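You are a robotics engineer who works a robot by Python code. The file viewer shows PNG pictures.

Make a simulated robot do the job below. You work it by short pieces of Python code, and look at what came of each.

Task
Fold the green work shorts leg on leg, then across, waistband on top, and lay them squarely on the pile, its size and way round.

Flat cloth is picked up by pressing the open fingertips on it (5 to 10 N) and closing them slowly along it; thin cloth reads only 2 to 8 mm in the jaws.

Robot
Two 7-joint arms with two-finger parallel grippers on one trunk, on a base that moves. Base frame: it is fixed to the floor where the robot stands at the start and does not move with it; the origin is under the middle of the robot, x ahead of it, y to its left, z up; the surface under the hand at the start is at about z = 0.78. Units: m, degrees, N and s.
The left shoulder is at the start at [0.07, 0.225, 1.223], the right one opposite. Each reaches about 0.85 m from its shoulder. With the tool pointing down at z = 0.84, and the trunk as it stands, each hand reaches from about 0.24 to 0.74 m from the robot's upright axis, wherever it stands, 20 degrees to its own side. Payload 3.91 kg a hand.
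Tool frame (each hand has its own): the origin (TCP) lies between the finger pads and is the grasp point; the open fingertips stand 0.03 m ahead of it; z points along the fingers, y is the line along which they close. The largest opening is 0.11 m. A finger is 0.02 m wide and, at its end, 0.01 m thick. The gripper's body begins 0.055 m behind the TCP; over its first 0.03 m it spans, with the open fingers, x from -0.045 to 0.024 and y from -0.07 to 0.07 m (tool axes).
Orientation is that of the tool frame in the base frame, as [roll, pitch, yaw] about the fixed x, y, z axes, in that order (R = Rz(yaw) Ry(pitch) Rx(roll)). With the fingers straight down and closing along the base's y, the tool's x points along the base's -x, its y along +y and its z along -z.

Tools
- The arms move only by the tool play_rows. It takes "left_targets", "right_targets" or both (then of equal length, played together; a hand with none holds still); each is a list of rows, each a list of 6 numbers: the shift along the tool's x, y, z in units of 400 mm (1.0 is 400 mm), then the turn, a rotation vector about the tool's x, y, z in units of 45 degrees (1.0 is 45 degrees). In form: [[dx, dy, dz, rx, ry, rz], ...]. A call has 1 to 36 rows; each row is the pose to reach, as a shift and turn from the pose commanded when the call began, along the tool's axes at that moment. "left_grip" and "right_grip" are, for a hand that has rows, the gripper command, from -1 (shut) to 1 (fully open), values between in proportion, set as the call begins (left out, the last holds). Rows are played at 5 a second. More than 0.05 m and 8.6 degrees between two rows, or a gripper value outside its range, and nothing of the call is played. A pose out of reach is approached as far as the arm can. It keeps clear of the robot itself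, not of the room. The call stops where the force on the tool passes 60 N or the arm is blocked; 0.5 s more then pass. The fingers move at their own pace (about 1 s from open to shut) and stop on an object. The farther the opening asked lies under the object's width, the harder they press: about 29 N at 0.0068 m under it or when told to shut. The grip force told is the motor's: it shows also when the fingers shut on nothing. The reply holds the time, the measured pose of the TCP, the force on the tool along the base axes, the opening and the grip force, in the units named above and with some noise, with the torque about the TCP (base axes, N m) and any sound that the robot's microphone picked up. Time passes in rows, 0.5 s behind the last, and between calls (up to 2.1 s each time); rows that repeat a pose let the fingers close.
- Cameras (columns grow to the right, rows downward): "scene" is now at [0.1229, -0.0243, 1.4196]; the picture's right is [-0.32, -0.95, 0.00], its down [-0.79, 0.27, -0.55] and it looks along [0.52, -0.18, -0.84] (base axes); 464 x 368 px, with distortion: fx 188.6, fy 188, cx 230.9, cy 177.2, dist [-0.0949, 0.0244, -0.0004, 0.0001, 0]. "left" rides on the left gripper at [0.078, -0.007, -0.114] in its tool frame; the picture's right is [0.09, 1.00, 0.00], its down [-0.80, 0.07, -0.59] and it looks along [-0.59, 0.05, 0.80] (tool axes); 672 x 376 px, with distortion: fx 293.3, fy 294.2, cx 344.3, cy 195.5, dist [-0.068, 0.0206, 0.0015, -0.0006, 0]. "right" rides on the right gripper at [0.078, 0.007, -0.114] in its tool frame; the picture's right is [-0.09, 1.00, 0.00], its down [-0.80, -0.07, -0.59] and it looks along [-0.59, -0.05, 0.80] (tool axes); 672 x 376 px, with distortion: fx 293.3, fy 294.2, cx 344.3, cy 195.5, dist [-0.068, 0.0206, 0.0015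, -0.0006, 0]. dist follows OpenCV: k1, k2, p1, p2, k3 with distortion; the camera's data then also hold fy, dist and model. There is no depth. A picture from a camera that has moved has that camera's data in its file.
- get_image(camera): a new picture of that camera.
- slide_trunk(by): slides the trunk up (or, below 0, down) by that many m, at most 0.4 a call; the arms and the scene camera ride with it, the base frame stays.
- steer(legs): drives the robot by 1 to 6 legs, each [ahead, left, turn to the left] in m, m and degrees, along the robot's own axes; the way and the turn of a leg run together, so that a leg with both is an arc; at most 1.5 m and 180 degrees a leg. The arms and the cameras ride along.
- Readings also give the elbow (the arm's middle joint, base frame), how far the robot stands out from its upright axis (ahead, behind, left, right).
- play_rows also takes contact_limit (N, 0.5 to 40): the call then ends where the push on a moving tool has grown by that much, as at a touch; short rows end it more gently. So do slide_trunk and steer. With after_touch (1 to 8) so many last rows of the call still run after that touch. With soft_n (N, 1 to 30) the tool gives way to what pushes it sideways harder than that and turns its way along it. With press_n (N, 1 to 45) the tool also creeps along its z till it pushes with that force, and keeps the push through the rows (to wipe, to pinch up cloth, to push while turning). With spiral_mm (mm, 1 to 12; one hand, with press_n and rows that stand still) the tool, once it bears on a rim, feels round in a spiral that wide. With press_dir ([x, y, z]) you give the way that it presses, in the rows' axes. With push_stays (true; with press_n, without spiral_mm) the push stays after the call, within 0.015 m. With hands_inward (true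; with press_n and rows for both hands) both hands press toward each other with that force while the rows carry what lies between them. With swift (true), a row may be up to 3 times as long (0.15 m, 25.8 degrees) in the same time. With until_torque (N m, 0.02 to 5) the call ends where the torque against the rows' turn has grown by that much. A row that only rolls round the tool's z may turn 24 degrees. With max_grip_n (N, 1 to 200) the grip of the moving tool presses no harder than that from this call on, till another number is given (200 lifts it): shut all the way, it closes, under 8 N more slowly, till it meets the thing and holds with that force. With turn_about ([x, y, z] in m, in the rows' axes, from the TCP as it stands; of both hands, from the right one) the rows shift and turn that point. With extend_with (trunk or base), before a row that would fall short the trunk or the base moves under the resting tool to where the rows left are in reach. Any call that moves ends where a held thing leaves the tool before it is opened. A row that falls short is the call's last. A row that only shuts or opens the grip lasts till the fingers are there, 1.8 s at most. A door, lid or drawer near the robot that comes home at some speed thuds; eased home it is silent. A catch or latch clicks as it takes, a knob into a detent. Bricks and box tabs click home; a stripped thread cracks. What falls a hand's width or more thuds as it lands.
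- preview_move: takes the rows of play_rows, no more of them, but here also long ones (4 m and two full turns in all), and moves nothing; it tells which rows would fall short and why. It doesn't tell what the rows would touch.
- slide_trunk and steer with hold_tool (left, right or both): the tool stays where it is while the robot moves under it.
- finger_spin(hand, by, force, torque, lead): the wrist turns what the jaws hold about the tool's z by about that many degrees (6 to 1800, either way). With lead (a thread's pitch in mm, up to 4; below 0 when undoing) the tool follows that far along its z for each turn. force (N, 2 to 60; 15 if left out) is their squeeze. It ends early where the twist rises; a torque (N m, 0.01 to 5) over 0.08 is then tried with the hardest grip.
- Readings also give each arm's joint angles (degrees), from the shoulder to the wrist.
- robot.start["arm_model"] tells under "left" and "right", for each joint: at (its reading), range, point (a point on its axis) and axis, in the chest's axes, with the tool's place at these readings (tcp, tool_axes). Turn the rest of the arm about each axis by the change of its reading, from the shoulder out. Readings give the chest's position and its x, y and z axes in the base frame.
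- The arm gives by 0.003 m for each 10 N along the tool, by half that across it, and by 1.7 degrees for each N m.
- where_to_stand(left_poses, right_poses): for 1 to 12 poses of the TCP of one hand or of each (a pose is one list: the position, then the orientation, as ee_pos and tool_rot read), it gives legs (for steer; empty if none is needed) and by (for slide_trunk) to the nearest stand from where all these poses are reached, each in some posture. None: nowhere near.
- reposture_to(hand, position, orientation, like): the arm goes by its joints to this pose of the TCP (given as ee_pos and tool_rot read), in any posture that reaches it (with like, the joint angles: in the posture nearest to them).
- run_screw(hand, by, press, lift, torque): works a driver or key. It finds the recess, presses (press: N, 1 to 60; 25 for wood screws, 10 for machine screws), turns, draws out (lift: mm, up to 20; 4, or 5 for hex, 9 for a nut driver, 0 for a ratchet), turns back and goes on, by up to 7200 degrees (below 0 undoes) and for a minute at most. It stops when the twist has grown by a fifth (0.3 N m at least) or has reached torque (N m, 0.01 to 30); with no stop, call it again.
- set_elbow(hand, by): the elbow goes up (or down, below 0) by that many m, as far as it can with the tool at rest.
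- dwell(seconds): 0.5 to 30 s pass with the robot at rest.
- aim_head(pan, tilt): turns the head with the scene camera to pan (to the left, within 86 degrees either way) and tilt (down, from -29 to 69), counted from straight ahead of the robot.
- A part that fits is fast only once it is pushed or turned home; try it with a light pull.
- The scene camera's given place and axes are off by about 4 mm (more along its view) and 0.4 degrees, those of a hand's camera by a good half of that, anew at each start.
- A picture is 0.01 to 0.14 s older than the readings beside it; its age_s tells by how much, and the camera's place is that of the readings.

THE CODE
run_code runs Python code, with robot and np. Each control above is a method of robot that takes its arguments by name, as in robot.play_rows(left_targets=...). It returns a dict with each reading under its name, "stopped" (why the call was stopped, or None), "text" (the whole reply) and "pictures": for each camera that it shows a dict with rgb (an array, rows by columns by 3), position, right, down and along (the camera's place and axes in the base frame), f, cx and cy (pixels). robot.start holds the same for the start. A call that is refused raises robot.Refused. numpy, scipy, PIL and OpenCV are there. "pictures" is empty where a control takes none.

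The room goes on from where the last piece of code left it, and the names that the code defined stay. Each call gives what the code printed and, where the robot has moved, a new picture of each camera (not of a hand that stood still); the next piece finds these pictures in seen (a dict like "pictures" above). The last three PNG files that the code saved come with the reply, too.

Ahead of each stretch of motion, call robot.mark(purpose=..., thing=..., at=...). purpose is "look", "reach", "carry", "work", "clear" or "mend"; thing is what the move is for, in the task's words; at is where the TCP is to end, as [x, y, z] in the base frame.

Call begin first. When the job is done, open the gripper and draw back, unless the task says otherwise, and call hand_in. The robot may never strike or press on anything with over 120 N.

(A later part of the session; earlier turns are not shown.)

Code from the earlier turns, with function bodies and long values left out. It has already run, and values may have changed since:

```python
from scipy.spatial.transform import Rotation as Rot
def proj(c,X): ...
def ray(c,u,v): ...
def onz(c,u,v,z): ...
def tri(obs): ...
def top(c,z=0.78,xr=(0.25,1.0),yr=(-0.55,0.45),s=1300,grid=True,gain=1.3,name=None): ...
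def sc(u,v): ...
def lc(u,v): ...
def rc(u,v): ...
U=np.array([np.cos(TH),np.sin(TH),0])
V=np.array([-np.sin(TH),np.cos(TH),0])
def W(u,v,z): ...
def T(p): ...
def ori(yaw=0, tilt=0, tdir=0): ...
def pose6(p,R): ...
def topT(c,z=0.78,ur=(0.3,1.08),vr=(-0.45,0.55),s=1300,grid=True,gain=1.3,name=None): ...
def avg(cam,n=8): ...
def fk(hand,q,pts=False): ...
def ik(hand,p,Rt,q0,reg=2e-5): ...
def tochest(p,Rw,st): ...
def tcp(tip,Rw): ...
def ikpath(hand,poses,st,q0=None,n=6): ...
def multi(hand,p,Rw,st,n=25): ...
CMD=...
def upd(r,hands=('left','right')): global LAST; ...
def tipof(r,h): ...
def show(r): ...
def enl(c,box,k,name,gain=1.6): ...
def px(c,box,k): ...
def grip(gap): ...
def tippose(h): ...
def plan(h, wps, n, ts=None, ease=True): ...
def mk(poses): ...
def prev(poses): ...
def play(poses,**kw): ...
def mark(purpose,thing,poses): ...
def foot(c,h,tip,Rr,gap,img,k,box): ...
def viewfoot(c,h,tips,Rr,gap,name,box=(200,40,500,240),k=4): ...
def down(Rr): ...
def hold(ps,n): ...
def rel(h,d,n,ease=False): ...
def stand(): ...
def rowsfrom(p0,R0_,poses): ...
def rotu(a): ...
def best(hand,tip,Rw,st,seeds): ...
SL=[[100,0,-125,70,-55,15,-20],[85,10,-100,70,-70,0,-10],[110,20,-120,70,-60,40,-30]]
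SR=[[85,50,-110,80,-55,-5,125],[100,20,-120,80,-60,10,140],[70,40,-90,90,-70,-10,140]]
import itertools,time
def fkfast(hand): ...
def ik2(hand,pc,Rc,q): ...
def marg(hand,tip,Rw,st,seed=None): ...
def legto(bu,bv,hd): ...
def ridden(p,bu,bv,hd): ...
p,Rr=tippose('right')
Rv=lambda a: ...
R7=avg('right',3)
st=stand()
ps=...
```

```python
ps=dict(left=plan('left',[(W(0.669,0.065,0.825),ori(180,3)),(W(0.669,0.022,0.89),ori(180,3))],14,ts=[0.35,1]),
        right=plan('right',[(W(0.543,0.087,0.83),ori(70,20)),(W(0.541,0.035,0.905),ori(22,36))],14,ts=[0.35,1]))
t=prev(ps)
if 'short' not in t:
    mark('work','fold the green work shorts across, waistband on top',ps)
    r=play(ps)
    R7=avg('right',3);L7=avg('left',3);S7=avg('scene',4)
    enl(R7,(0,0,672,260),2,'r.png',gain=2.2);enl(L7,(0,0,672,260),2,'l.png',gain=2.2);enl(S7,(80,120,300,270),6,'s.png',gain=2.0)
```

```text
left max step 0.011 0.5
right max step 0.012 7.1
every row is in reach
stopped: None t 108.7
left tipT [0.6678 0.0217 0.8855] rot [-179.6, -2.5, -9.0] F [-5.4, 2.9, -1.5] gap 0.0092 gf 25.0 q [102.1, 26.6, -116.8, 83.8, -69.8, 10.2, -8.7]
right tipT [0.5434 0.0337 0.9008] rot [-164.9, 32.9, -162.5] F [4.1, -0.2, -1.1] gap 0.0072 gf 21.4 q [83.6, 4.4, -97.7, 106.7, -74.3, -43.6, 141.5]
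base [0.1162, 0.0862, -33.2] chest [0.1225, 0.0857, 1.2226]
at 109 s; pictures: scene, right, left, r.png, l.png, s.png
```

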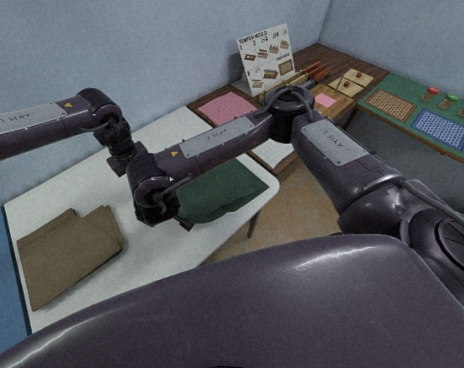

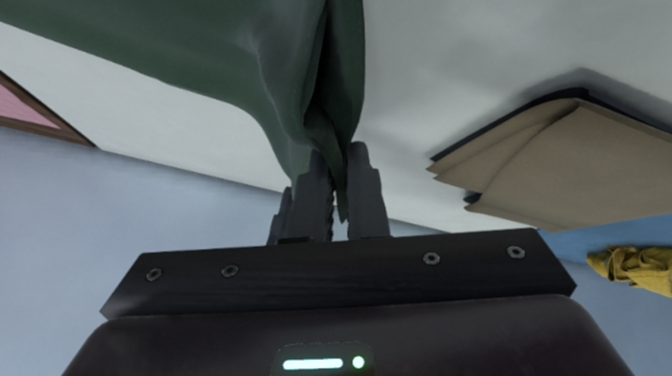

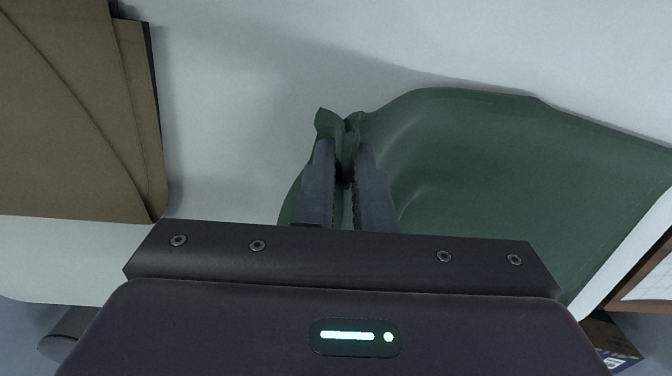

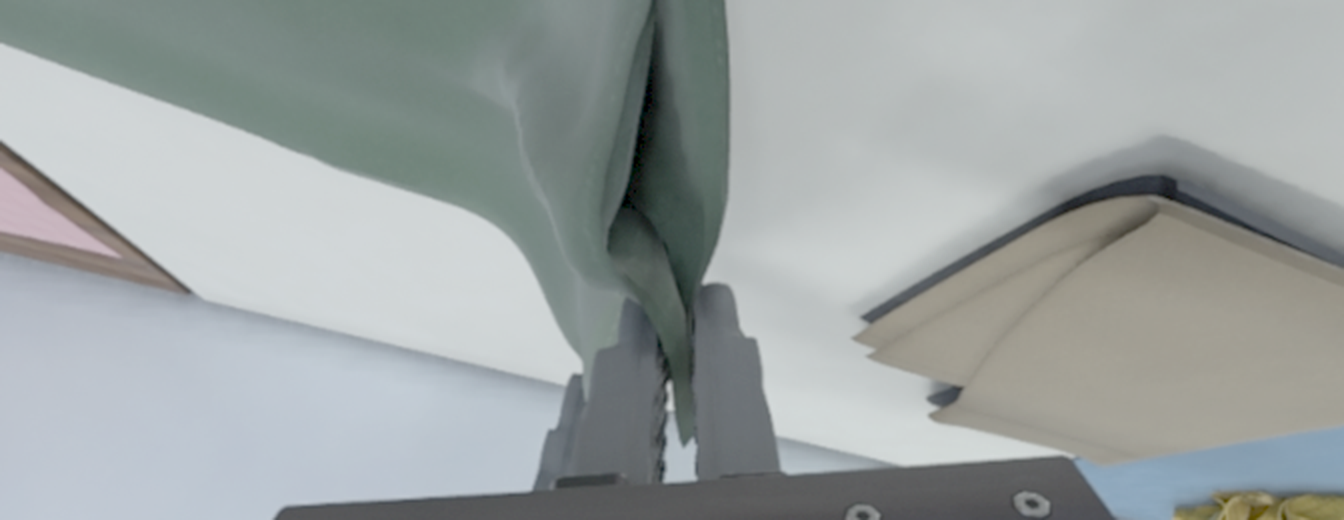

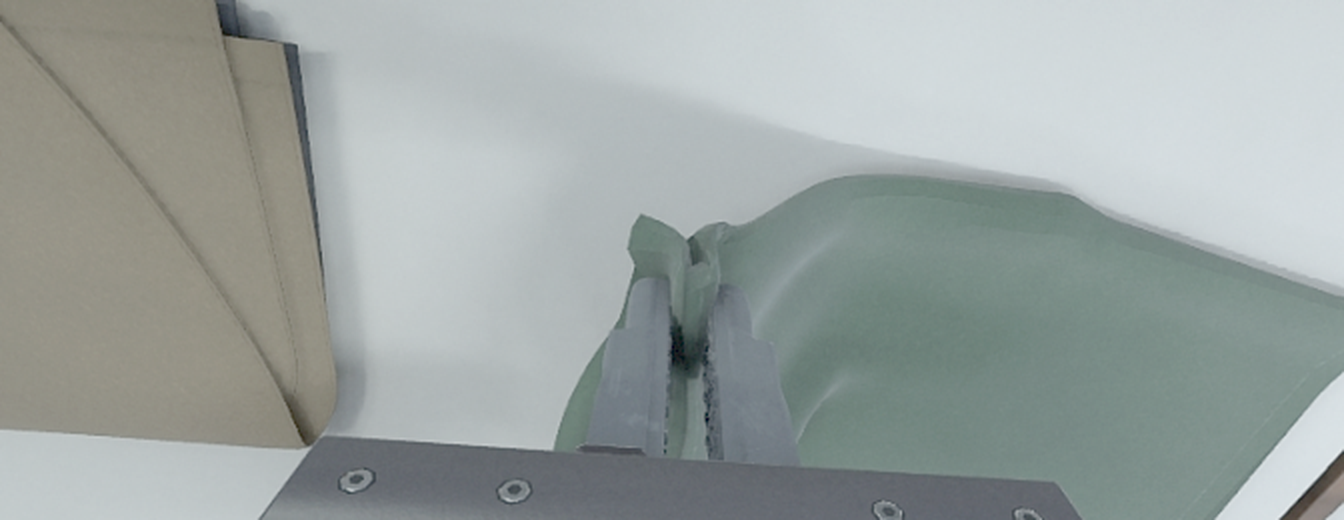

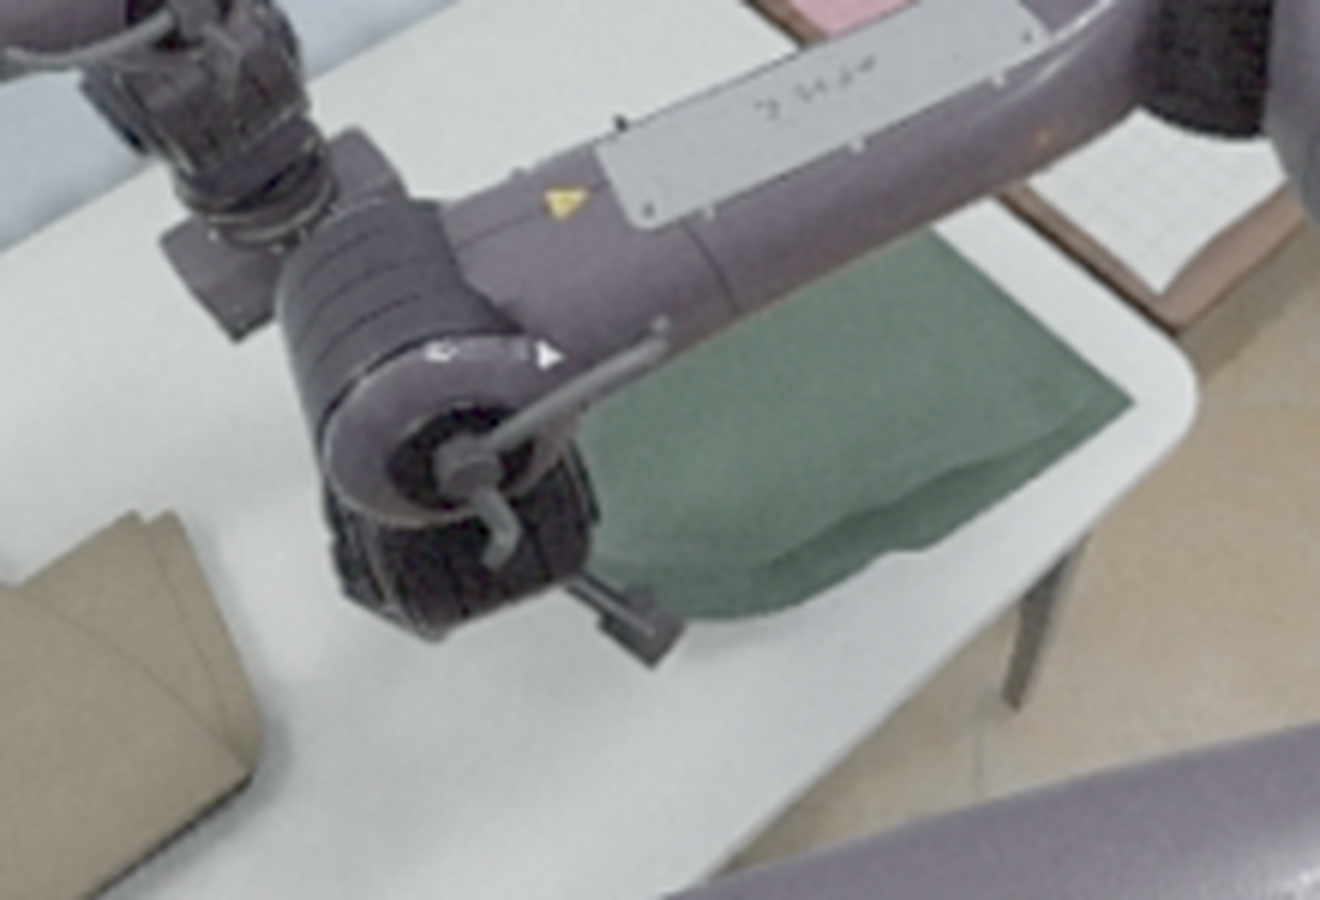

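```python
ps=dict(left=plan('left',[(W(0.667,0.017,0.897),ori(180,3))],3),right=plan('right',[(W(0.551,0.027,0.912),ori(10,38))],3))
t=prev(ps)
if 'short' not in t:
    r=play(ps)
    st=stand();tgt=(st[0],st[1]-0.29,st[2])
    robot.mark(purpose='work',thing='fold the green work shorts across, waistband on top',at=[float(x) for x in ridden(CMD['left'][0],*tgt)])
    r=robot.steer(legs=[legto(*tgt)]);upd(r);show(r);print(stand())
    R7=avg('right',3);L7=avg('left',3);S7=avg('scene',6)
    enl(R7,(0,0,672,260),2,'r.png',gain=2.2);enl(L7,(0,0,672,260),2,'l.png',gain=2.2);topT(S7,z=0.79,ur=(0.3,0.8),vr=(-0.5,0.25),s=1700,name='s.png',gain=2.0)
```

```text
left max step 0.005 0.3
right max step 0.006 5.1
every row is in reach
stopped: None t 110.3
left tipT [0.6685 0.0168 0.8967] rot [179.7, -3.2, -8.9] F [-0.8, 1.2, -2.1] gap 0.0092 gf 24.2 q [103.1, 26.8, -116.0, 84.6, -70.3, 10.1, -8.1]
right tipT [0.5494 0.028  0.9107] rot [-172.2, 36.9, -176.1] F [0.6, 0.5, -1.2] gap 0.0072 gf 21.3 q [82.0, 6.0, -95.2, 107.5, -75.4, -46.0, 151.4]
base [0.1162, 0.0862, -33.2] chest [0.1224, 0.0857, 1.2227]
stopped: None t 113.1
left tipT [ 0.6719 -0.269   0.8965] rot [179.7, -3.2, -9.0] F [-2.1, -0.7, -0.6] gap 0.0092 gf 24.3 q [103.1, 26.9, -116.0, 84.7, -70.3, 10.1, -8.1]
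right tipT [ 0.5525 -0.2583  0.9106] rot [-172.2, 36.9, -176.2] F [1.0, 1.5, -2.4] gap 0.0072 gf 21.1 q [82.0, 6.1, -95.2, 107.6, -75.4, -46.0, 151.4]
base [0.0764, -0.1961, -33.5] chest [0.0813, -0.1968, 1.2226]
(np.float64(0.1061361878158578), np.float64(-0.18173409046163289), np.float64(-24.5), 0.0)
at 113 s; pictures: scene, right, left, r.png, l.png, s.png
```

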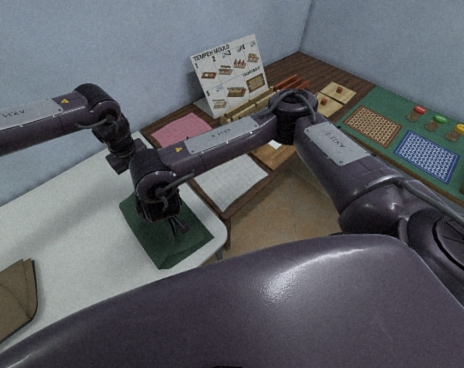

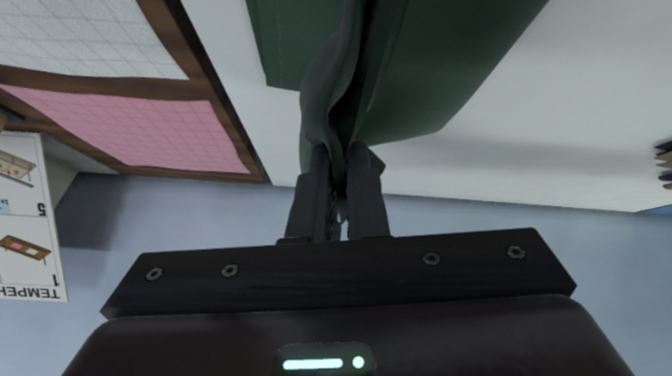

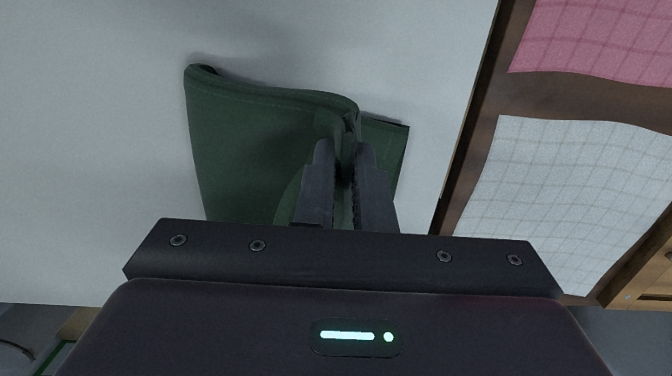

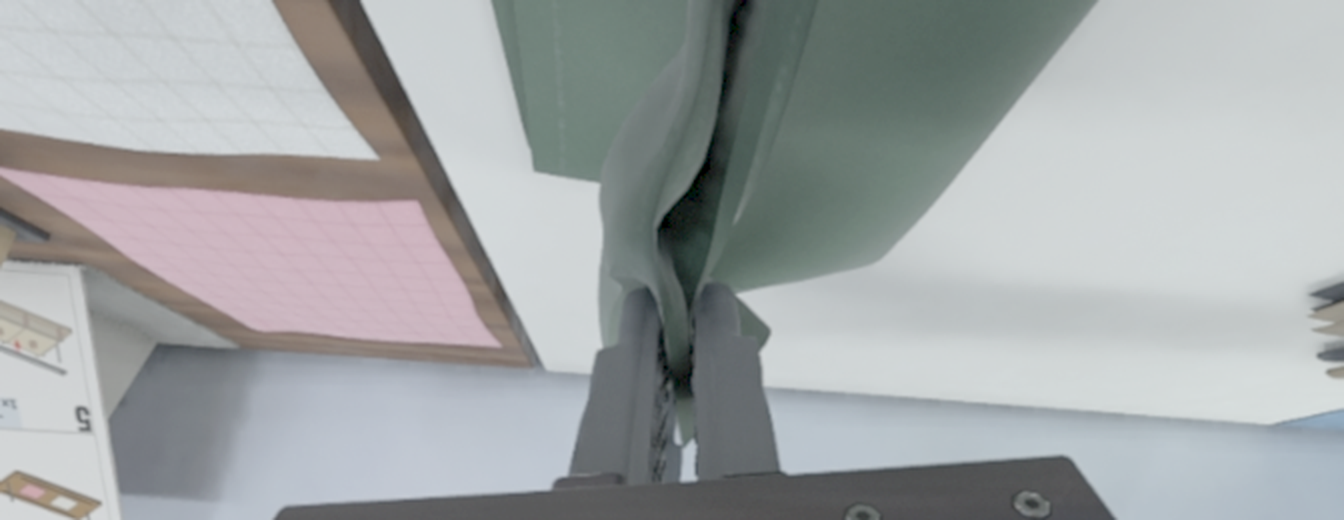

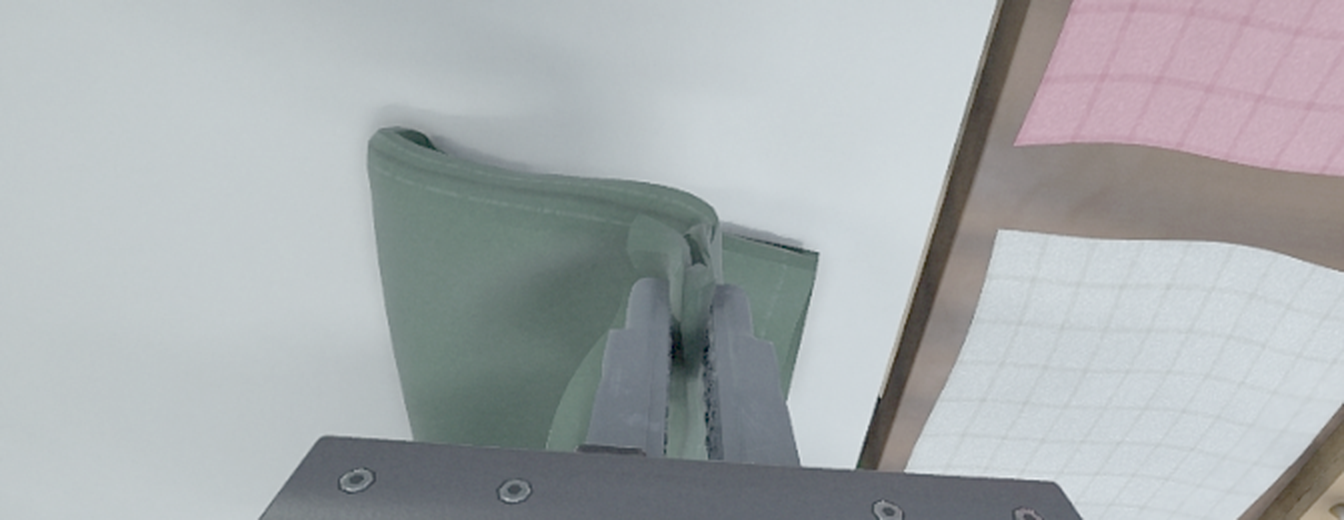

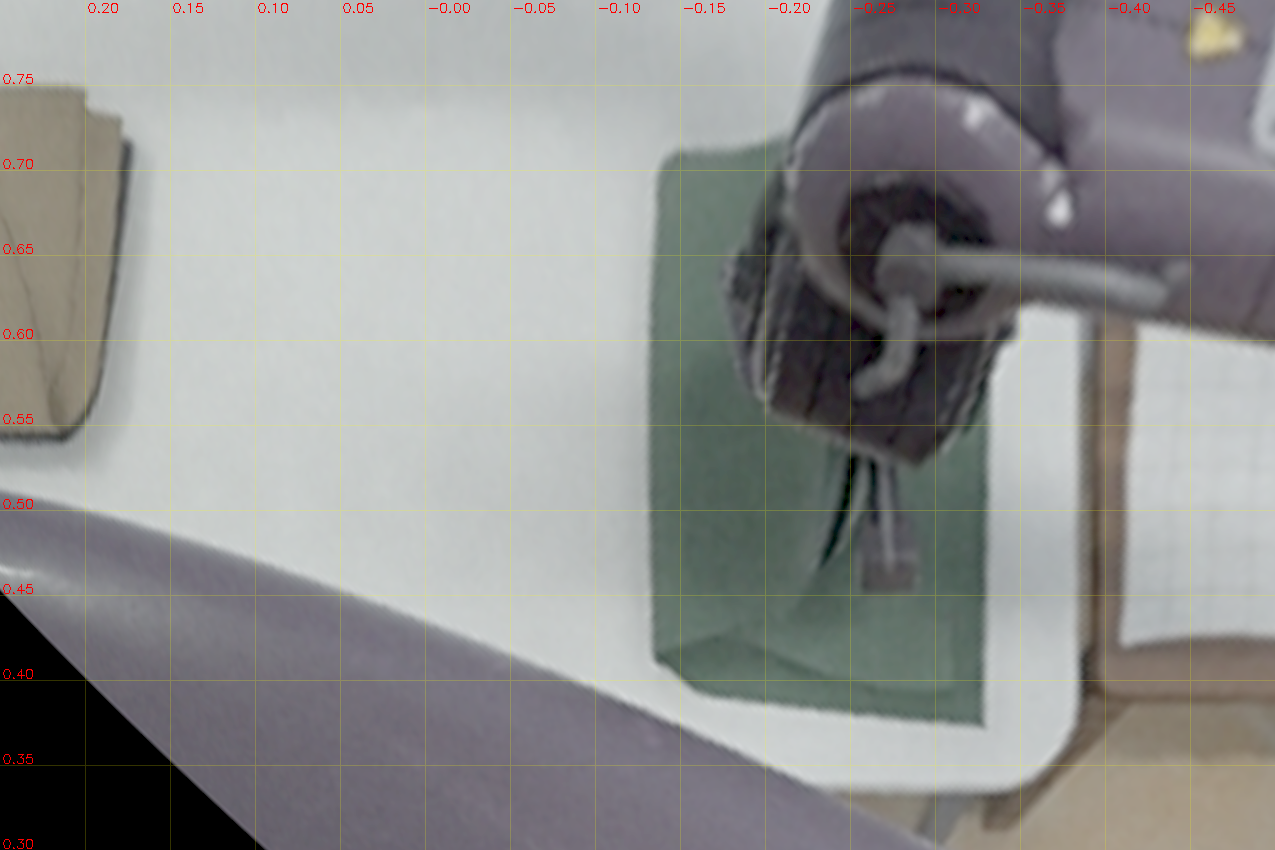

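```python
ps=dict(left=plan('left',[(W(0.671,-0.298,0.86),rotu(5)*ori(180,4)),(W(0.670,-0.325,0.818),rotu(10)*ori(180,5))],18,ts=[0.5,1]),
        right=plan('right',[(W(0.552,-0.308,0.873),ori(-35,42)),(W(0.552,-0.356,0.822),ori(-80,42))],18,ts=[0.5,1]))
t=prev(ps)
if 'short' not in t:
    mark('work','fold the green work shorts across, waistband on top',ps)
    r=play(ps);print(T(r['right_elbow']))
    R7=avg('right',3);L7=avg('left',3);S7=avg('scene',6)
    enl(R7,(0,0,672,260),2,'r.png',gain=2.2);enl(L7,(0,0,672,260),2,'l.png',gain=2.2);topT(S7,z=0.79,ur=(0.3,0.8),vr=(-0.5,0.25),s=1700,name='s.png',gain=2.0)
```

```text
left max step 0.007 0.8
right max step 0.009 6.5
every row is in reach
stopped: None t 117.0
left tipT [ 0.6682 -0.3272  0.818 ] rot [-170.1, -4.7, -9.7] F [-3.6, -1.3, 0.4] gap 0.0092 gf 24.7 q [92.1, 2.2, -122.6, 57.2, -72.2, 12.4, -9.6]
right tipT [ 0.5521 -0.3569  0.8227] rot [138.1, 6.5, 88.6] F [3.4, 3.0, -0.6] gap 0.0072 gf 21.0 q [29.9, 32.5, -67.7, 111.7, -16.0, -61.5, 148.2]
base [0.0764, -0.1961, -33.5] chest [0.0799, -0.1978, 1.2229]
[ 0.14211016 -0.60319541  0.999     ]
at 117 s; pictures: scene, right, left, r.png, l.png, s.png
```

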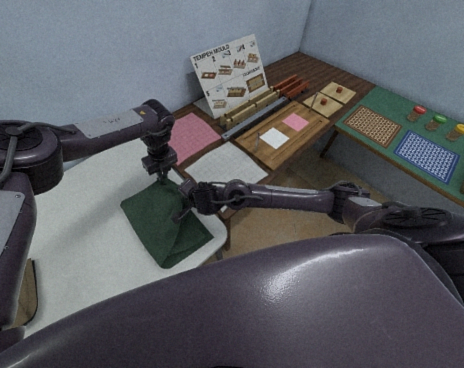

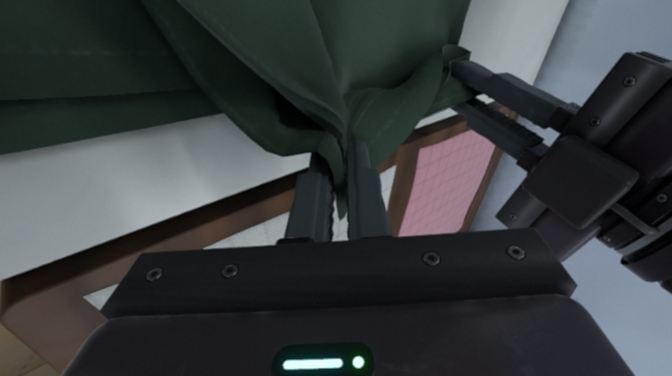

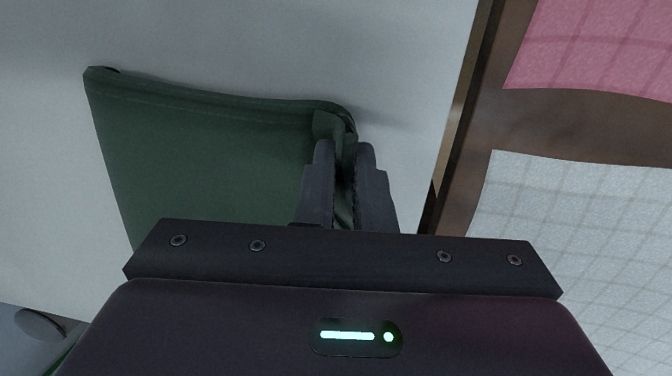

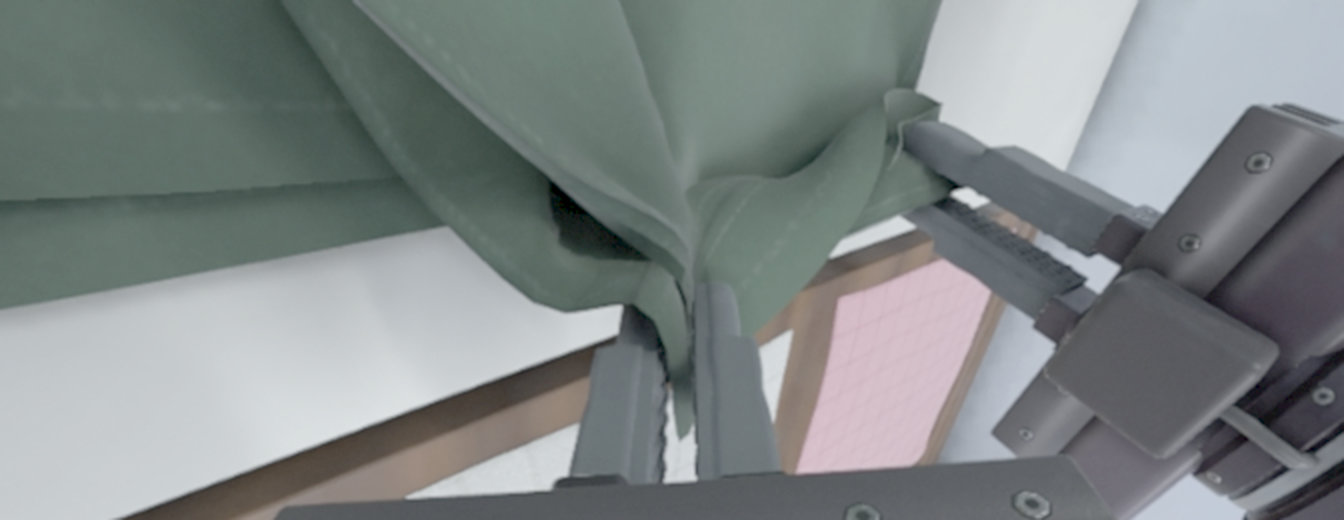

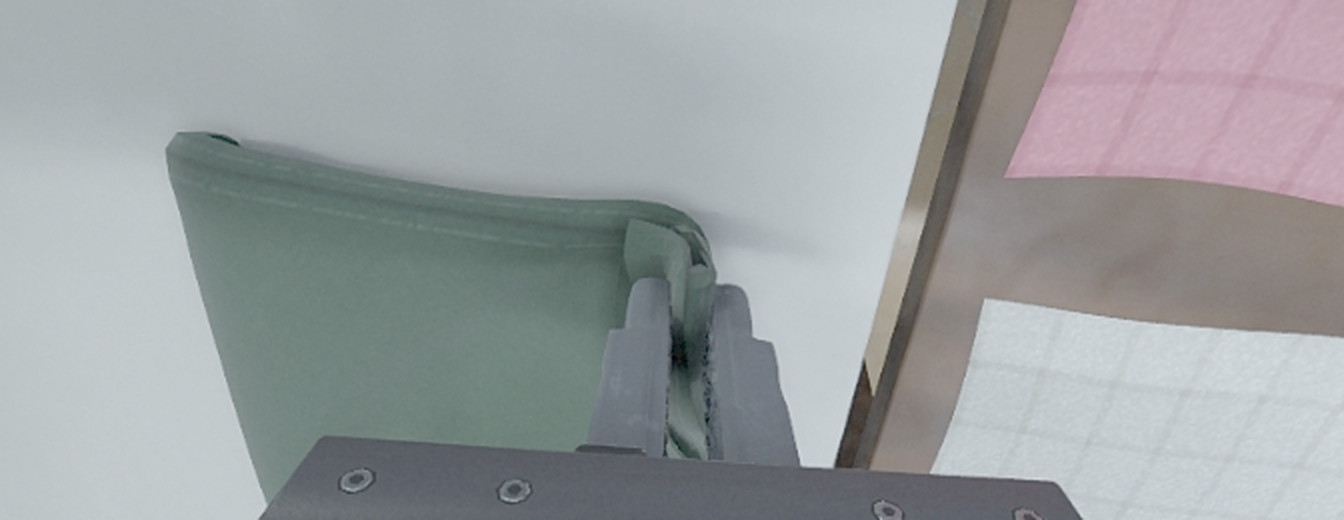

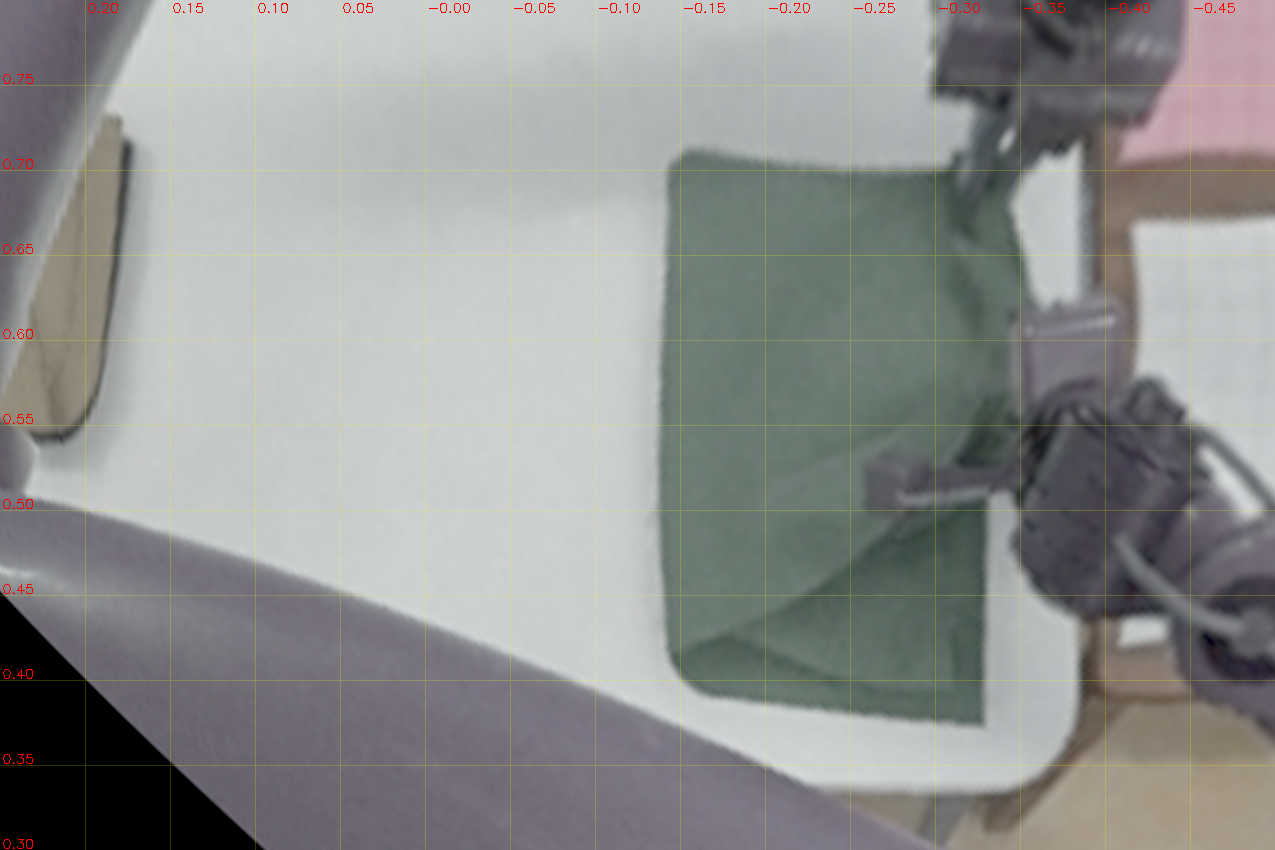

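```python
ps=dict(left=[CMD['left']]*4+plan('left',[(W(0.668,-0.365,0.812),rotu(4)*ori(180,7)),(W(0.665,-0.42,0.815),ori(180,10))],8),
        right=[CMD['right']]*4+plan('right',[(W(0.51,-0.37,0.845),ori(-76,40)),(W(0.47,-0.37,0.89),ori(-55,34))],8))
t=prev(ps)
if 'short' not in t:
    mark('clear','let go of the waistband of the green work shorts',ps)
    r=play(ps,left_grip=grip(0.06),right_grip=grip(0.04))
    R7=avg('right',3);L7=avg('left',3);S7=avg('scene',6)
    enl(R7,(0,0,672,260),2,'r.png',gain=2.2);enl(L7,(0,0,672,260),2,'l.png',gain=2.2);topT(S7,z=0.79,ur=(0.3,0.8),vr=(-0.5,0.25),s=1700,name='s.png',gain=2.0)
```

```text
left max step 0.014 2.2
right max step 0.017 6.3
every row is in reach
stopped: None t 122.3
left tipT [ 0.6664 -0.4172  0.815 ] rot [-179.8, -10.2, -9.1] F [-0.2, -0.9, 0.2] gap 0.0596 gf 0.1 q [89.5, -4.8, -120.2, 50.2, -64.4, 7.9, -6.2]
right tipT [ 0.4708 -0.368   0.8894] rot [151.5, 18.6, 111.3] F [-0.9, 0.3, -1.2] gap 0.04 gf 0.1 q [-4.8, 1.4, -19.3, 127.9, -71.6, -87.5, 122.1]
base [0.0764, -0.1961, -33.5] chest [0.0797, -0.1975, 1.2233]
at 122 s; pictures: scene, right, left, r.png, l.png, s.png
```

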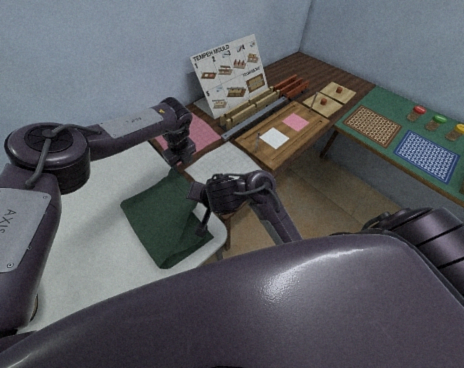

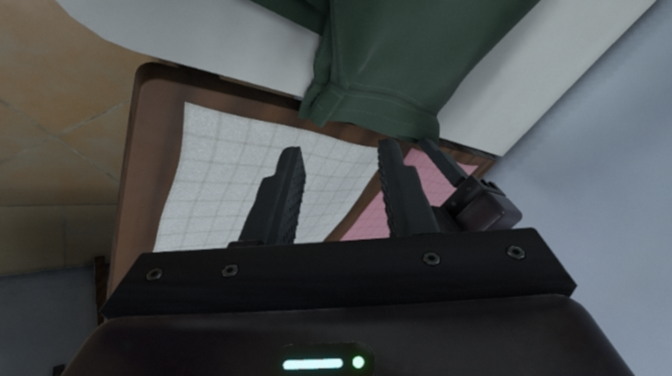

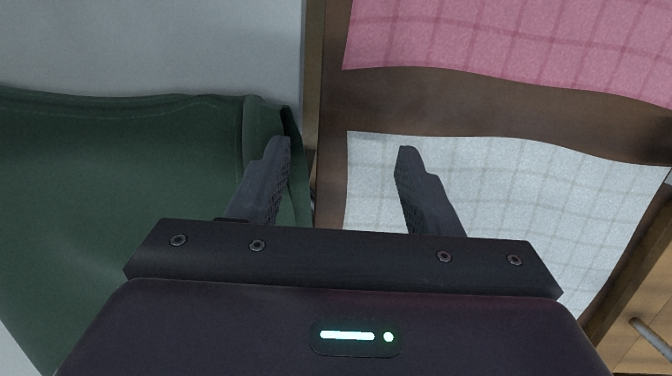

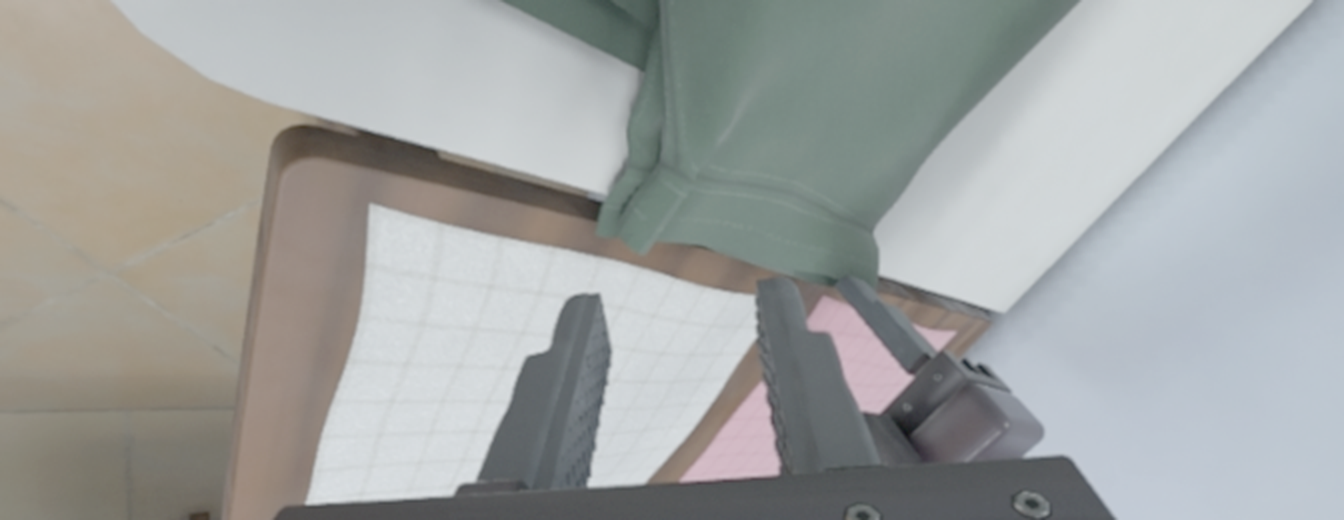

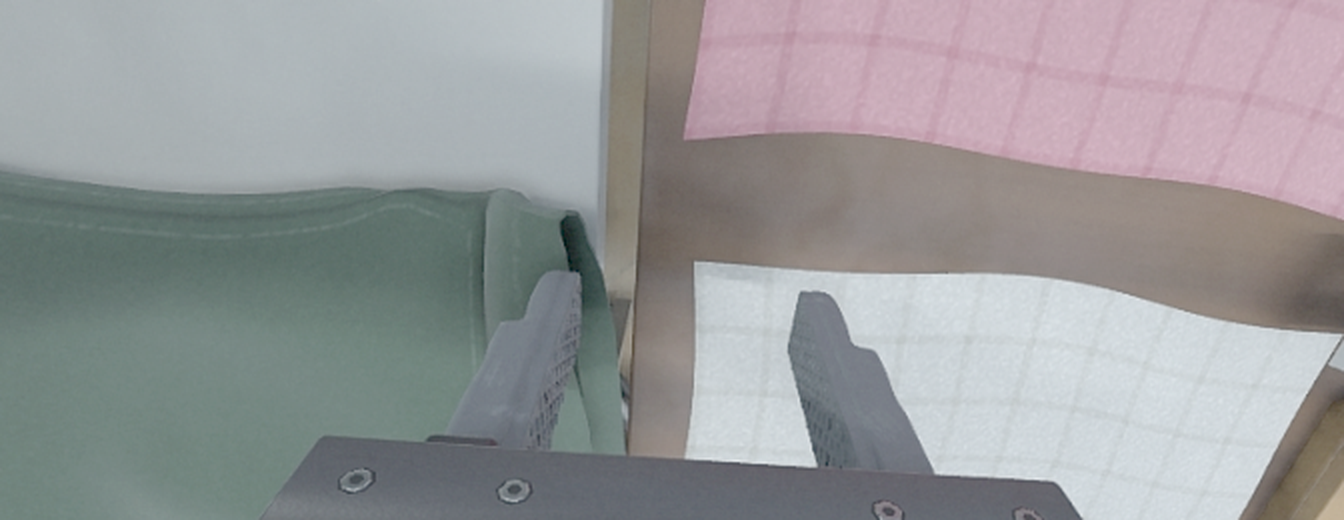

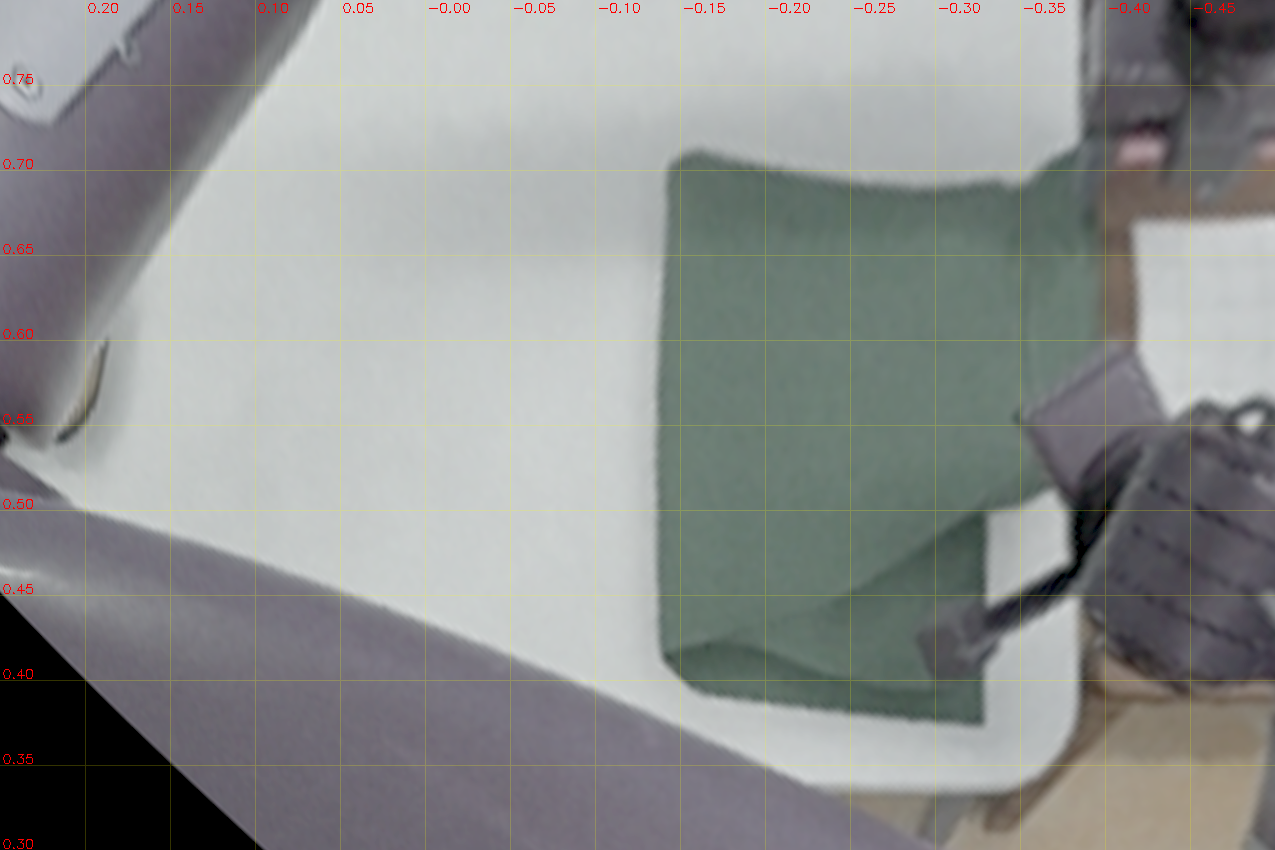

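```python
st=stand()
GL=rotu(-7)*ori(180,5);GR=rotu(-7)*ori(0,10)
SRs=[SR[0],[100,20,-120,110,-60,10,150],[20,10,-40,110,-70,-70,100]]
def mb(h,tip,Rw,s):
    return max((marg(h,tip,Rw,s,sd) for sd in ([SL[0]] if h=='left' else SRs[:2])),key=lambda x:x[0])
for s in [st,(0.08,-0.05,-24,0),(0.06,0.0,-24,0),(0.08,0.03,-30,0),(0.06,-0.03,-12,0)]:
    a=mb('left',W(0.66,-0.16,0.788),GL,s);b_=mb('right',W(0.455,-0.16,0.788),GR,s)
    c=mb('left',W(0.66,-0.27,1.04),ori(180,10),s);d=mb('right',W(0.455,-0.27,1.04),ori(0,25),s)
    print(np.round(s,2),[round(x[0]) for x in(a,b_,c,d)],b_[1].round(0),d[1].round(0))
res=[]
for bu,bv,hd in itertools.product((0.12,0.16,0.2),(0.2,0.26,0.32),(0,12,24)):
    s=(bu,bv,hd,0)
    ms=[marg('left',W(0.85,0.452,1.04),ori(270,25),s,[100,20,-120,70,-50,0,60])[0],marg('right',W(0.85,0.245,1.04),ori(90,25),s,[100,20,-120,70,-50,0,50])[0],
        marg('left',W(0.575,0.452,0.825),ori(270,45),s,[80,30,-110,100,-40,-30,60])[0],marg('right',W(0.575,0.245,0.825),ori(90,45),s,[80,30,-110,100,-40,-30,50])[0]]
    res.append((round(min(ms)),s,np.round(ms),round(np.hypot(0.40-bu,0.465-bv),3)))
for x in sorted(res,key=lambda x:-x[0])[:12]: print(x)
```

```text
[  0.11  -0.18 -24.5    0.  ] [23, 1, 12, -37] [  72.  -22. -105.   78.  -83.  -26.  167.] [111.   9. -86. 124. -84.  -4. 172.]
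[  0.08  -0.05 -24.     0.  ] [22, 8, 11, 12] [  79.    1. -107.   93.  -76.  -23.  158.] [ 120.   35. -102.  128.  -70.   -0.  160.]
[  0.06   0.   -24.     0.  ] [22, 11, 0, 15] [  80.    8. -107.   92.  -73.  -23.  150.] [ 119.   42. -104.  123.  -69.   -0.  149.]
[  0.08   0.03 -30.     0.  ] [22, 12, 9, 17] [  80.    8. -107.   93.  -72.  -23.  145.] [ 117.   41. -103.  121.  -67.    1.  142.]
[  0.06  -0.03 -12.     0.  ] [14, 8, -63, 10] [  80.   17. -107.  101.  -76.  -25.  162.] [ 125.   53. -108.  134.  -74.   -1.  159.]
(15, (0.12, 0.32, 0, 0), array([16., 15., 20., 26.]), np.float64(0.315))
(15, (0.16, 0.32, 0, 0), array([16., 16., 15., 21.]), np.float64(0.28))
(14, (0.16, 0.26, 12, 0), array([18., 14., 19., 20.]), np.float64(0.316))
(14, (0.2, 0.26, 12, 0), array([18., 14., 14., 16.]), np.float64(0.286))
(13, (0.16, 0.2, 12, 0), array([18., 13., 18., 18.]), np.float64(0.358))
(13, (0.16, 0.26, 0, 0), array([16., 15., 13., 28.]), np.float64(0.316))
(13, (0.16, 0.32, 12, 0), array([17., 13., 22., 14.]), np.float64(0.28))
(13, (0.2, 0.2, 12, 0), array([18., 14., 13., 13.]), np.float64(0.332))
(12, (0.2, 0.32, 0, 0), array([16., 16., 12., 17.]), np.float64(0.247))
(11, (0.16, 0.2, 0, 0), array([16., 11., 12., 24.]), np.float64(0.358))
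(11, (0.2, 0.32, 12, 0), array([18., 13., 17., 11.]), np.float64(0.247))
(9, (0.2, 0.2, 24, 0), array([19., 11., 20.,  9.]), np.float64(0.332))
at 122 s; pictures: none, as the robot has not moved
```

```python
ps=dict(left=plan('left',[(W(0.668,-0.42,0.85),ori(180,10)),(W(0.695,-0.34,0.90),ori(183,8))],8,ts=[0.35,1]))
t=prev(ps)
if 'short' not in t:
    mark('reach','cross fold of the green work shorts',ps)
    r=play(ps,left_grip=grip(0.08))
    tgt=(0.08,0.0,-28)
    robot.mark(purpose='reach',thing='cross fold of the green work shorts',at=[float(x) for x in ridden(CMD['left'][0],*tgt)])
    r=robot.steer(legs=[legto(*tgt)]);upd(r);show(r);print(stand())
    R8=avg('right',3);L8=avg('left',4);S8=avg('scene',6)
    enl(R8,(0,0,672,260),2,'r.png',gain=2.2);enl(L8,(0,0,672,260),2,'l.png',gain=2.2);topT(S8,z=0.79,ur=(0.3,0.8),vr=(-0.5,0.25),s=1700,name='s.png',gain=2.0)
```

```text
left max step 0.025 0.9
every row is in reach
stopped: None t 124.8
left tipT [ 0.6955 -0.3393  0.9001] rot [179.7, -8.0, -5.8] F [-0.8, 0.1, -0.3] gap 0.0796 gf 0.1 q [99.9, 13.1, -114.3, 68.5, -71.5, 8.9, -6.3]
right tipT [ 0.4707 -0.3677  0.89  ] rot [151.5, 18.6, 111.2] F [-1.0, 0.6, -1.2] gap 0.04 gf 0.0 q [-5.0, 1.2, -19.1, 128.0, -71.6, -87.5, 121.9]
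base [0.0764, -0.1961, -33.5] chest [0.08, -0.1968, 1.2233]
stopped: None t 127.0
left tipT [ 0.6598 -0.1935  0.8999] rot [179.6, -8.0, -9.2] F [0.3, 0.8, -0.7] gap 0.0796 gf 0.1 q [99.9, 13.0, -114.3, 68.3, -71.5, 8.9, -6.4]
right tipT [ 0.4337 -0.2078  0.8899] rot [151.5, 18.6, 107.9] F [-0.9, -0.7, -1.5] gap 0.04 gf 0.1 q [-5.0, 1.2, -19.1, 128.0, -71.6, -87.5, 121.9]
base [0.0775, -0.0166, -36.5] chest [0.0829, -0.0144, 1.2233]
(np.float64(0.07914265851579101), np.float64(-0.004271955413261396), np.float64(-27.5), 0.0)
at 127 s; pictures: scene, right, left, r.png, l.png, s.png
```

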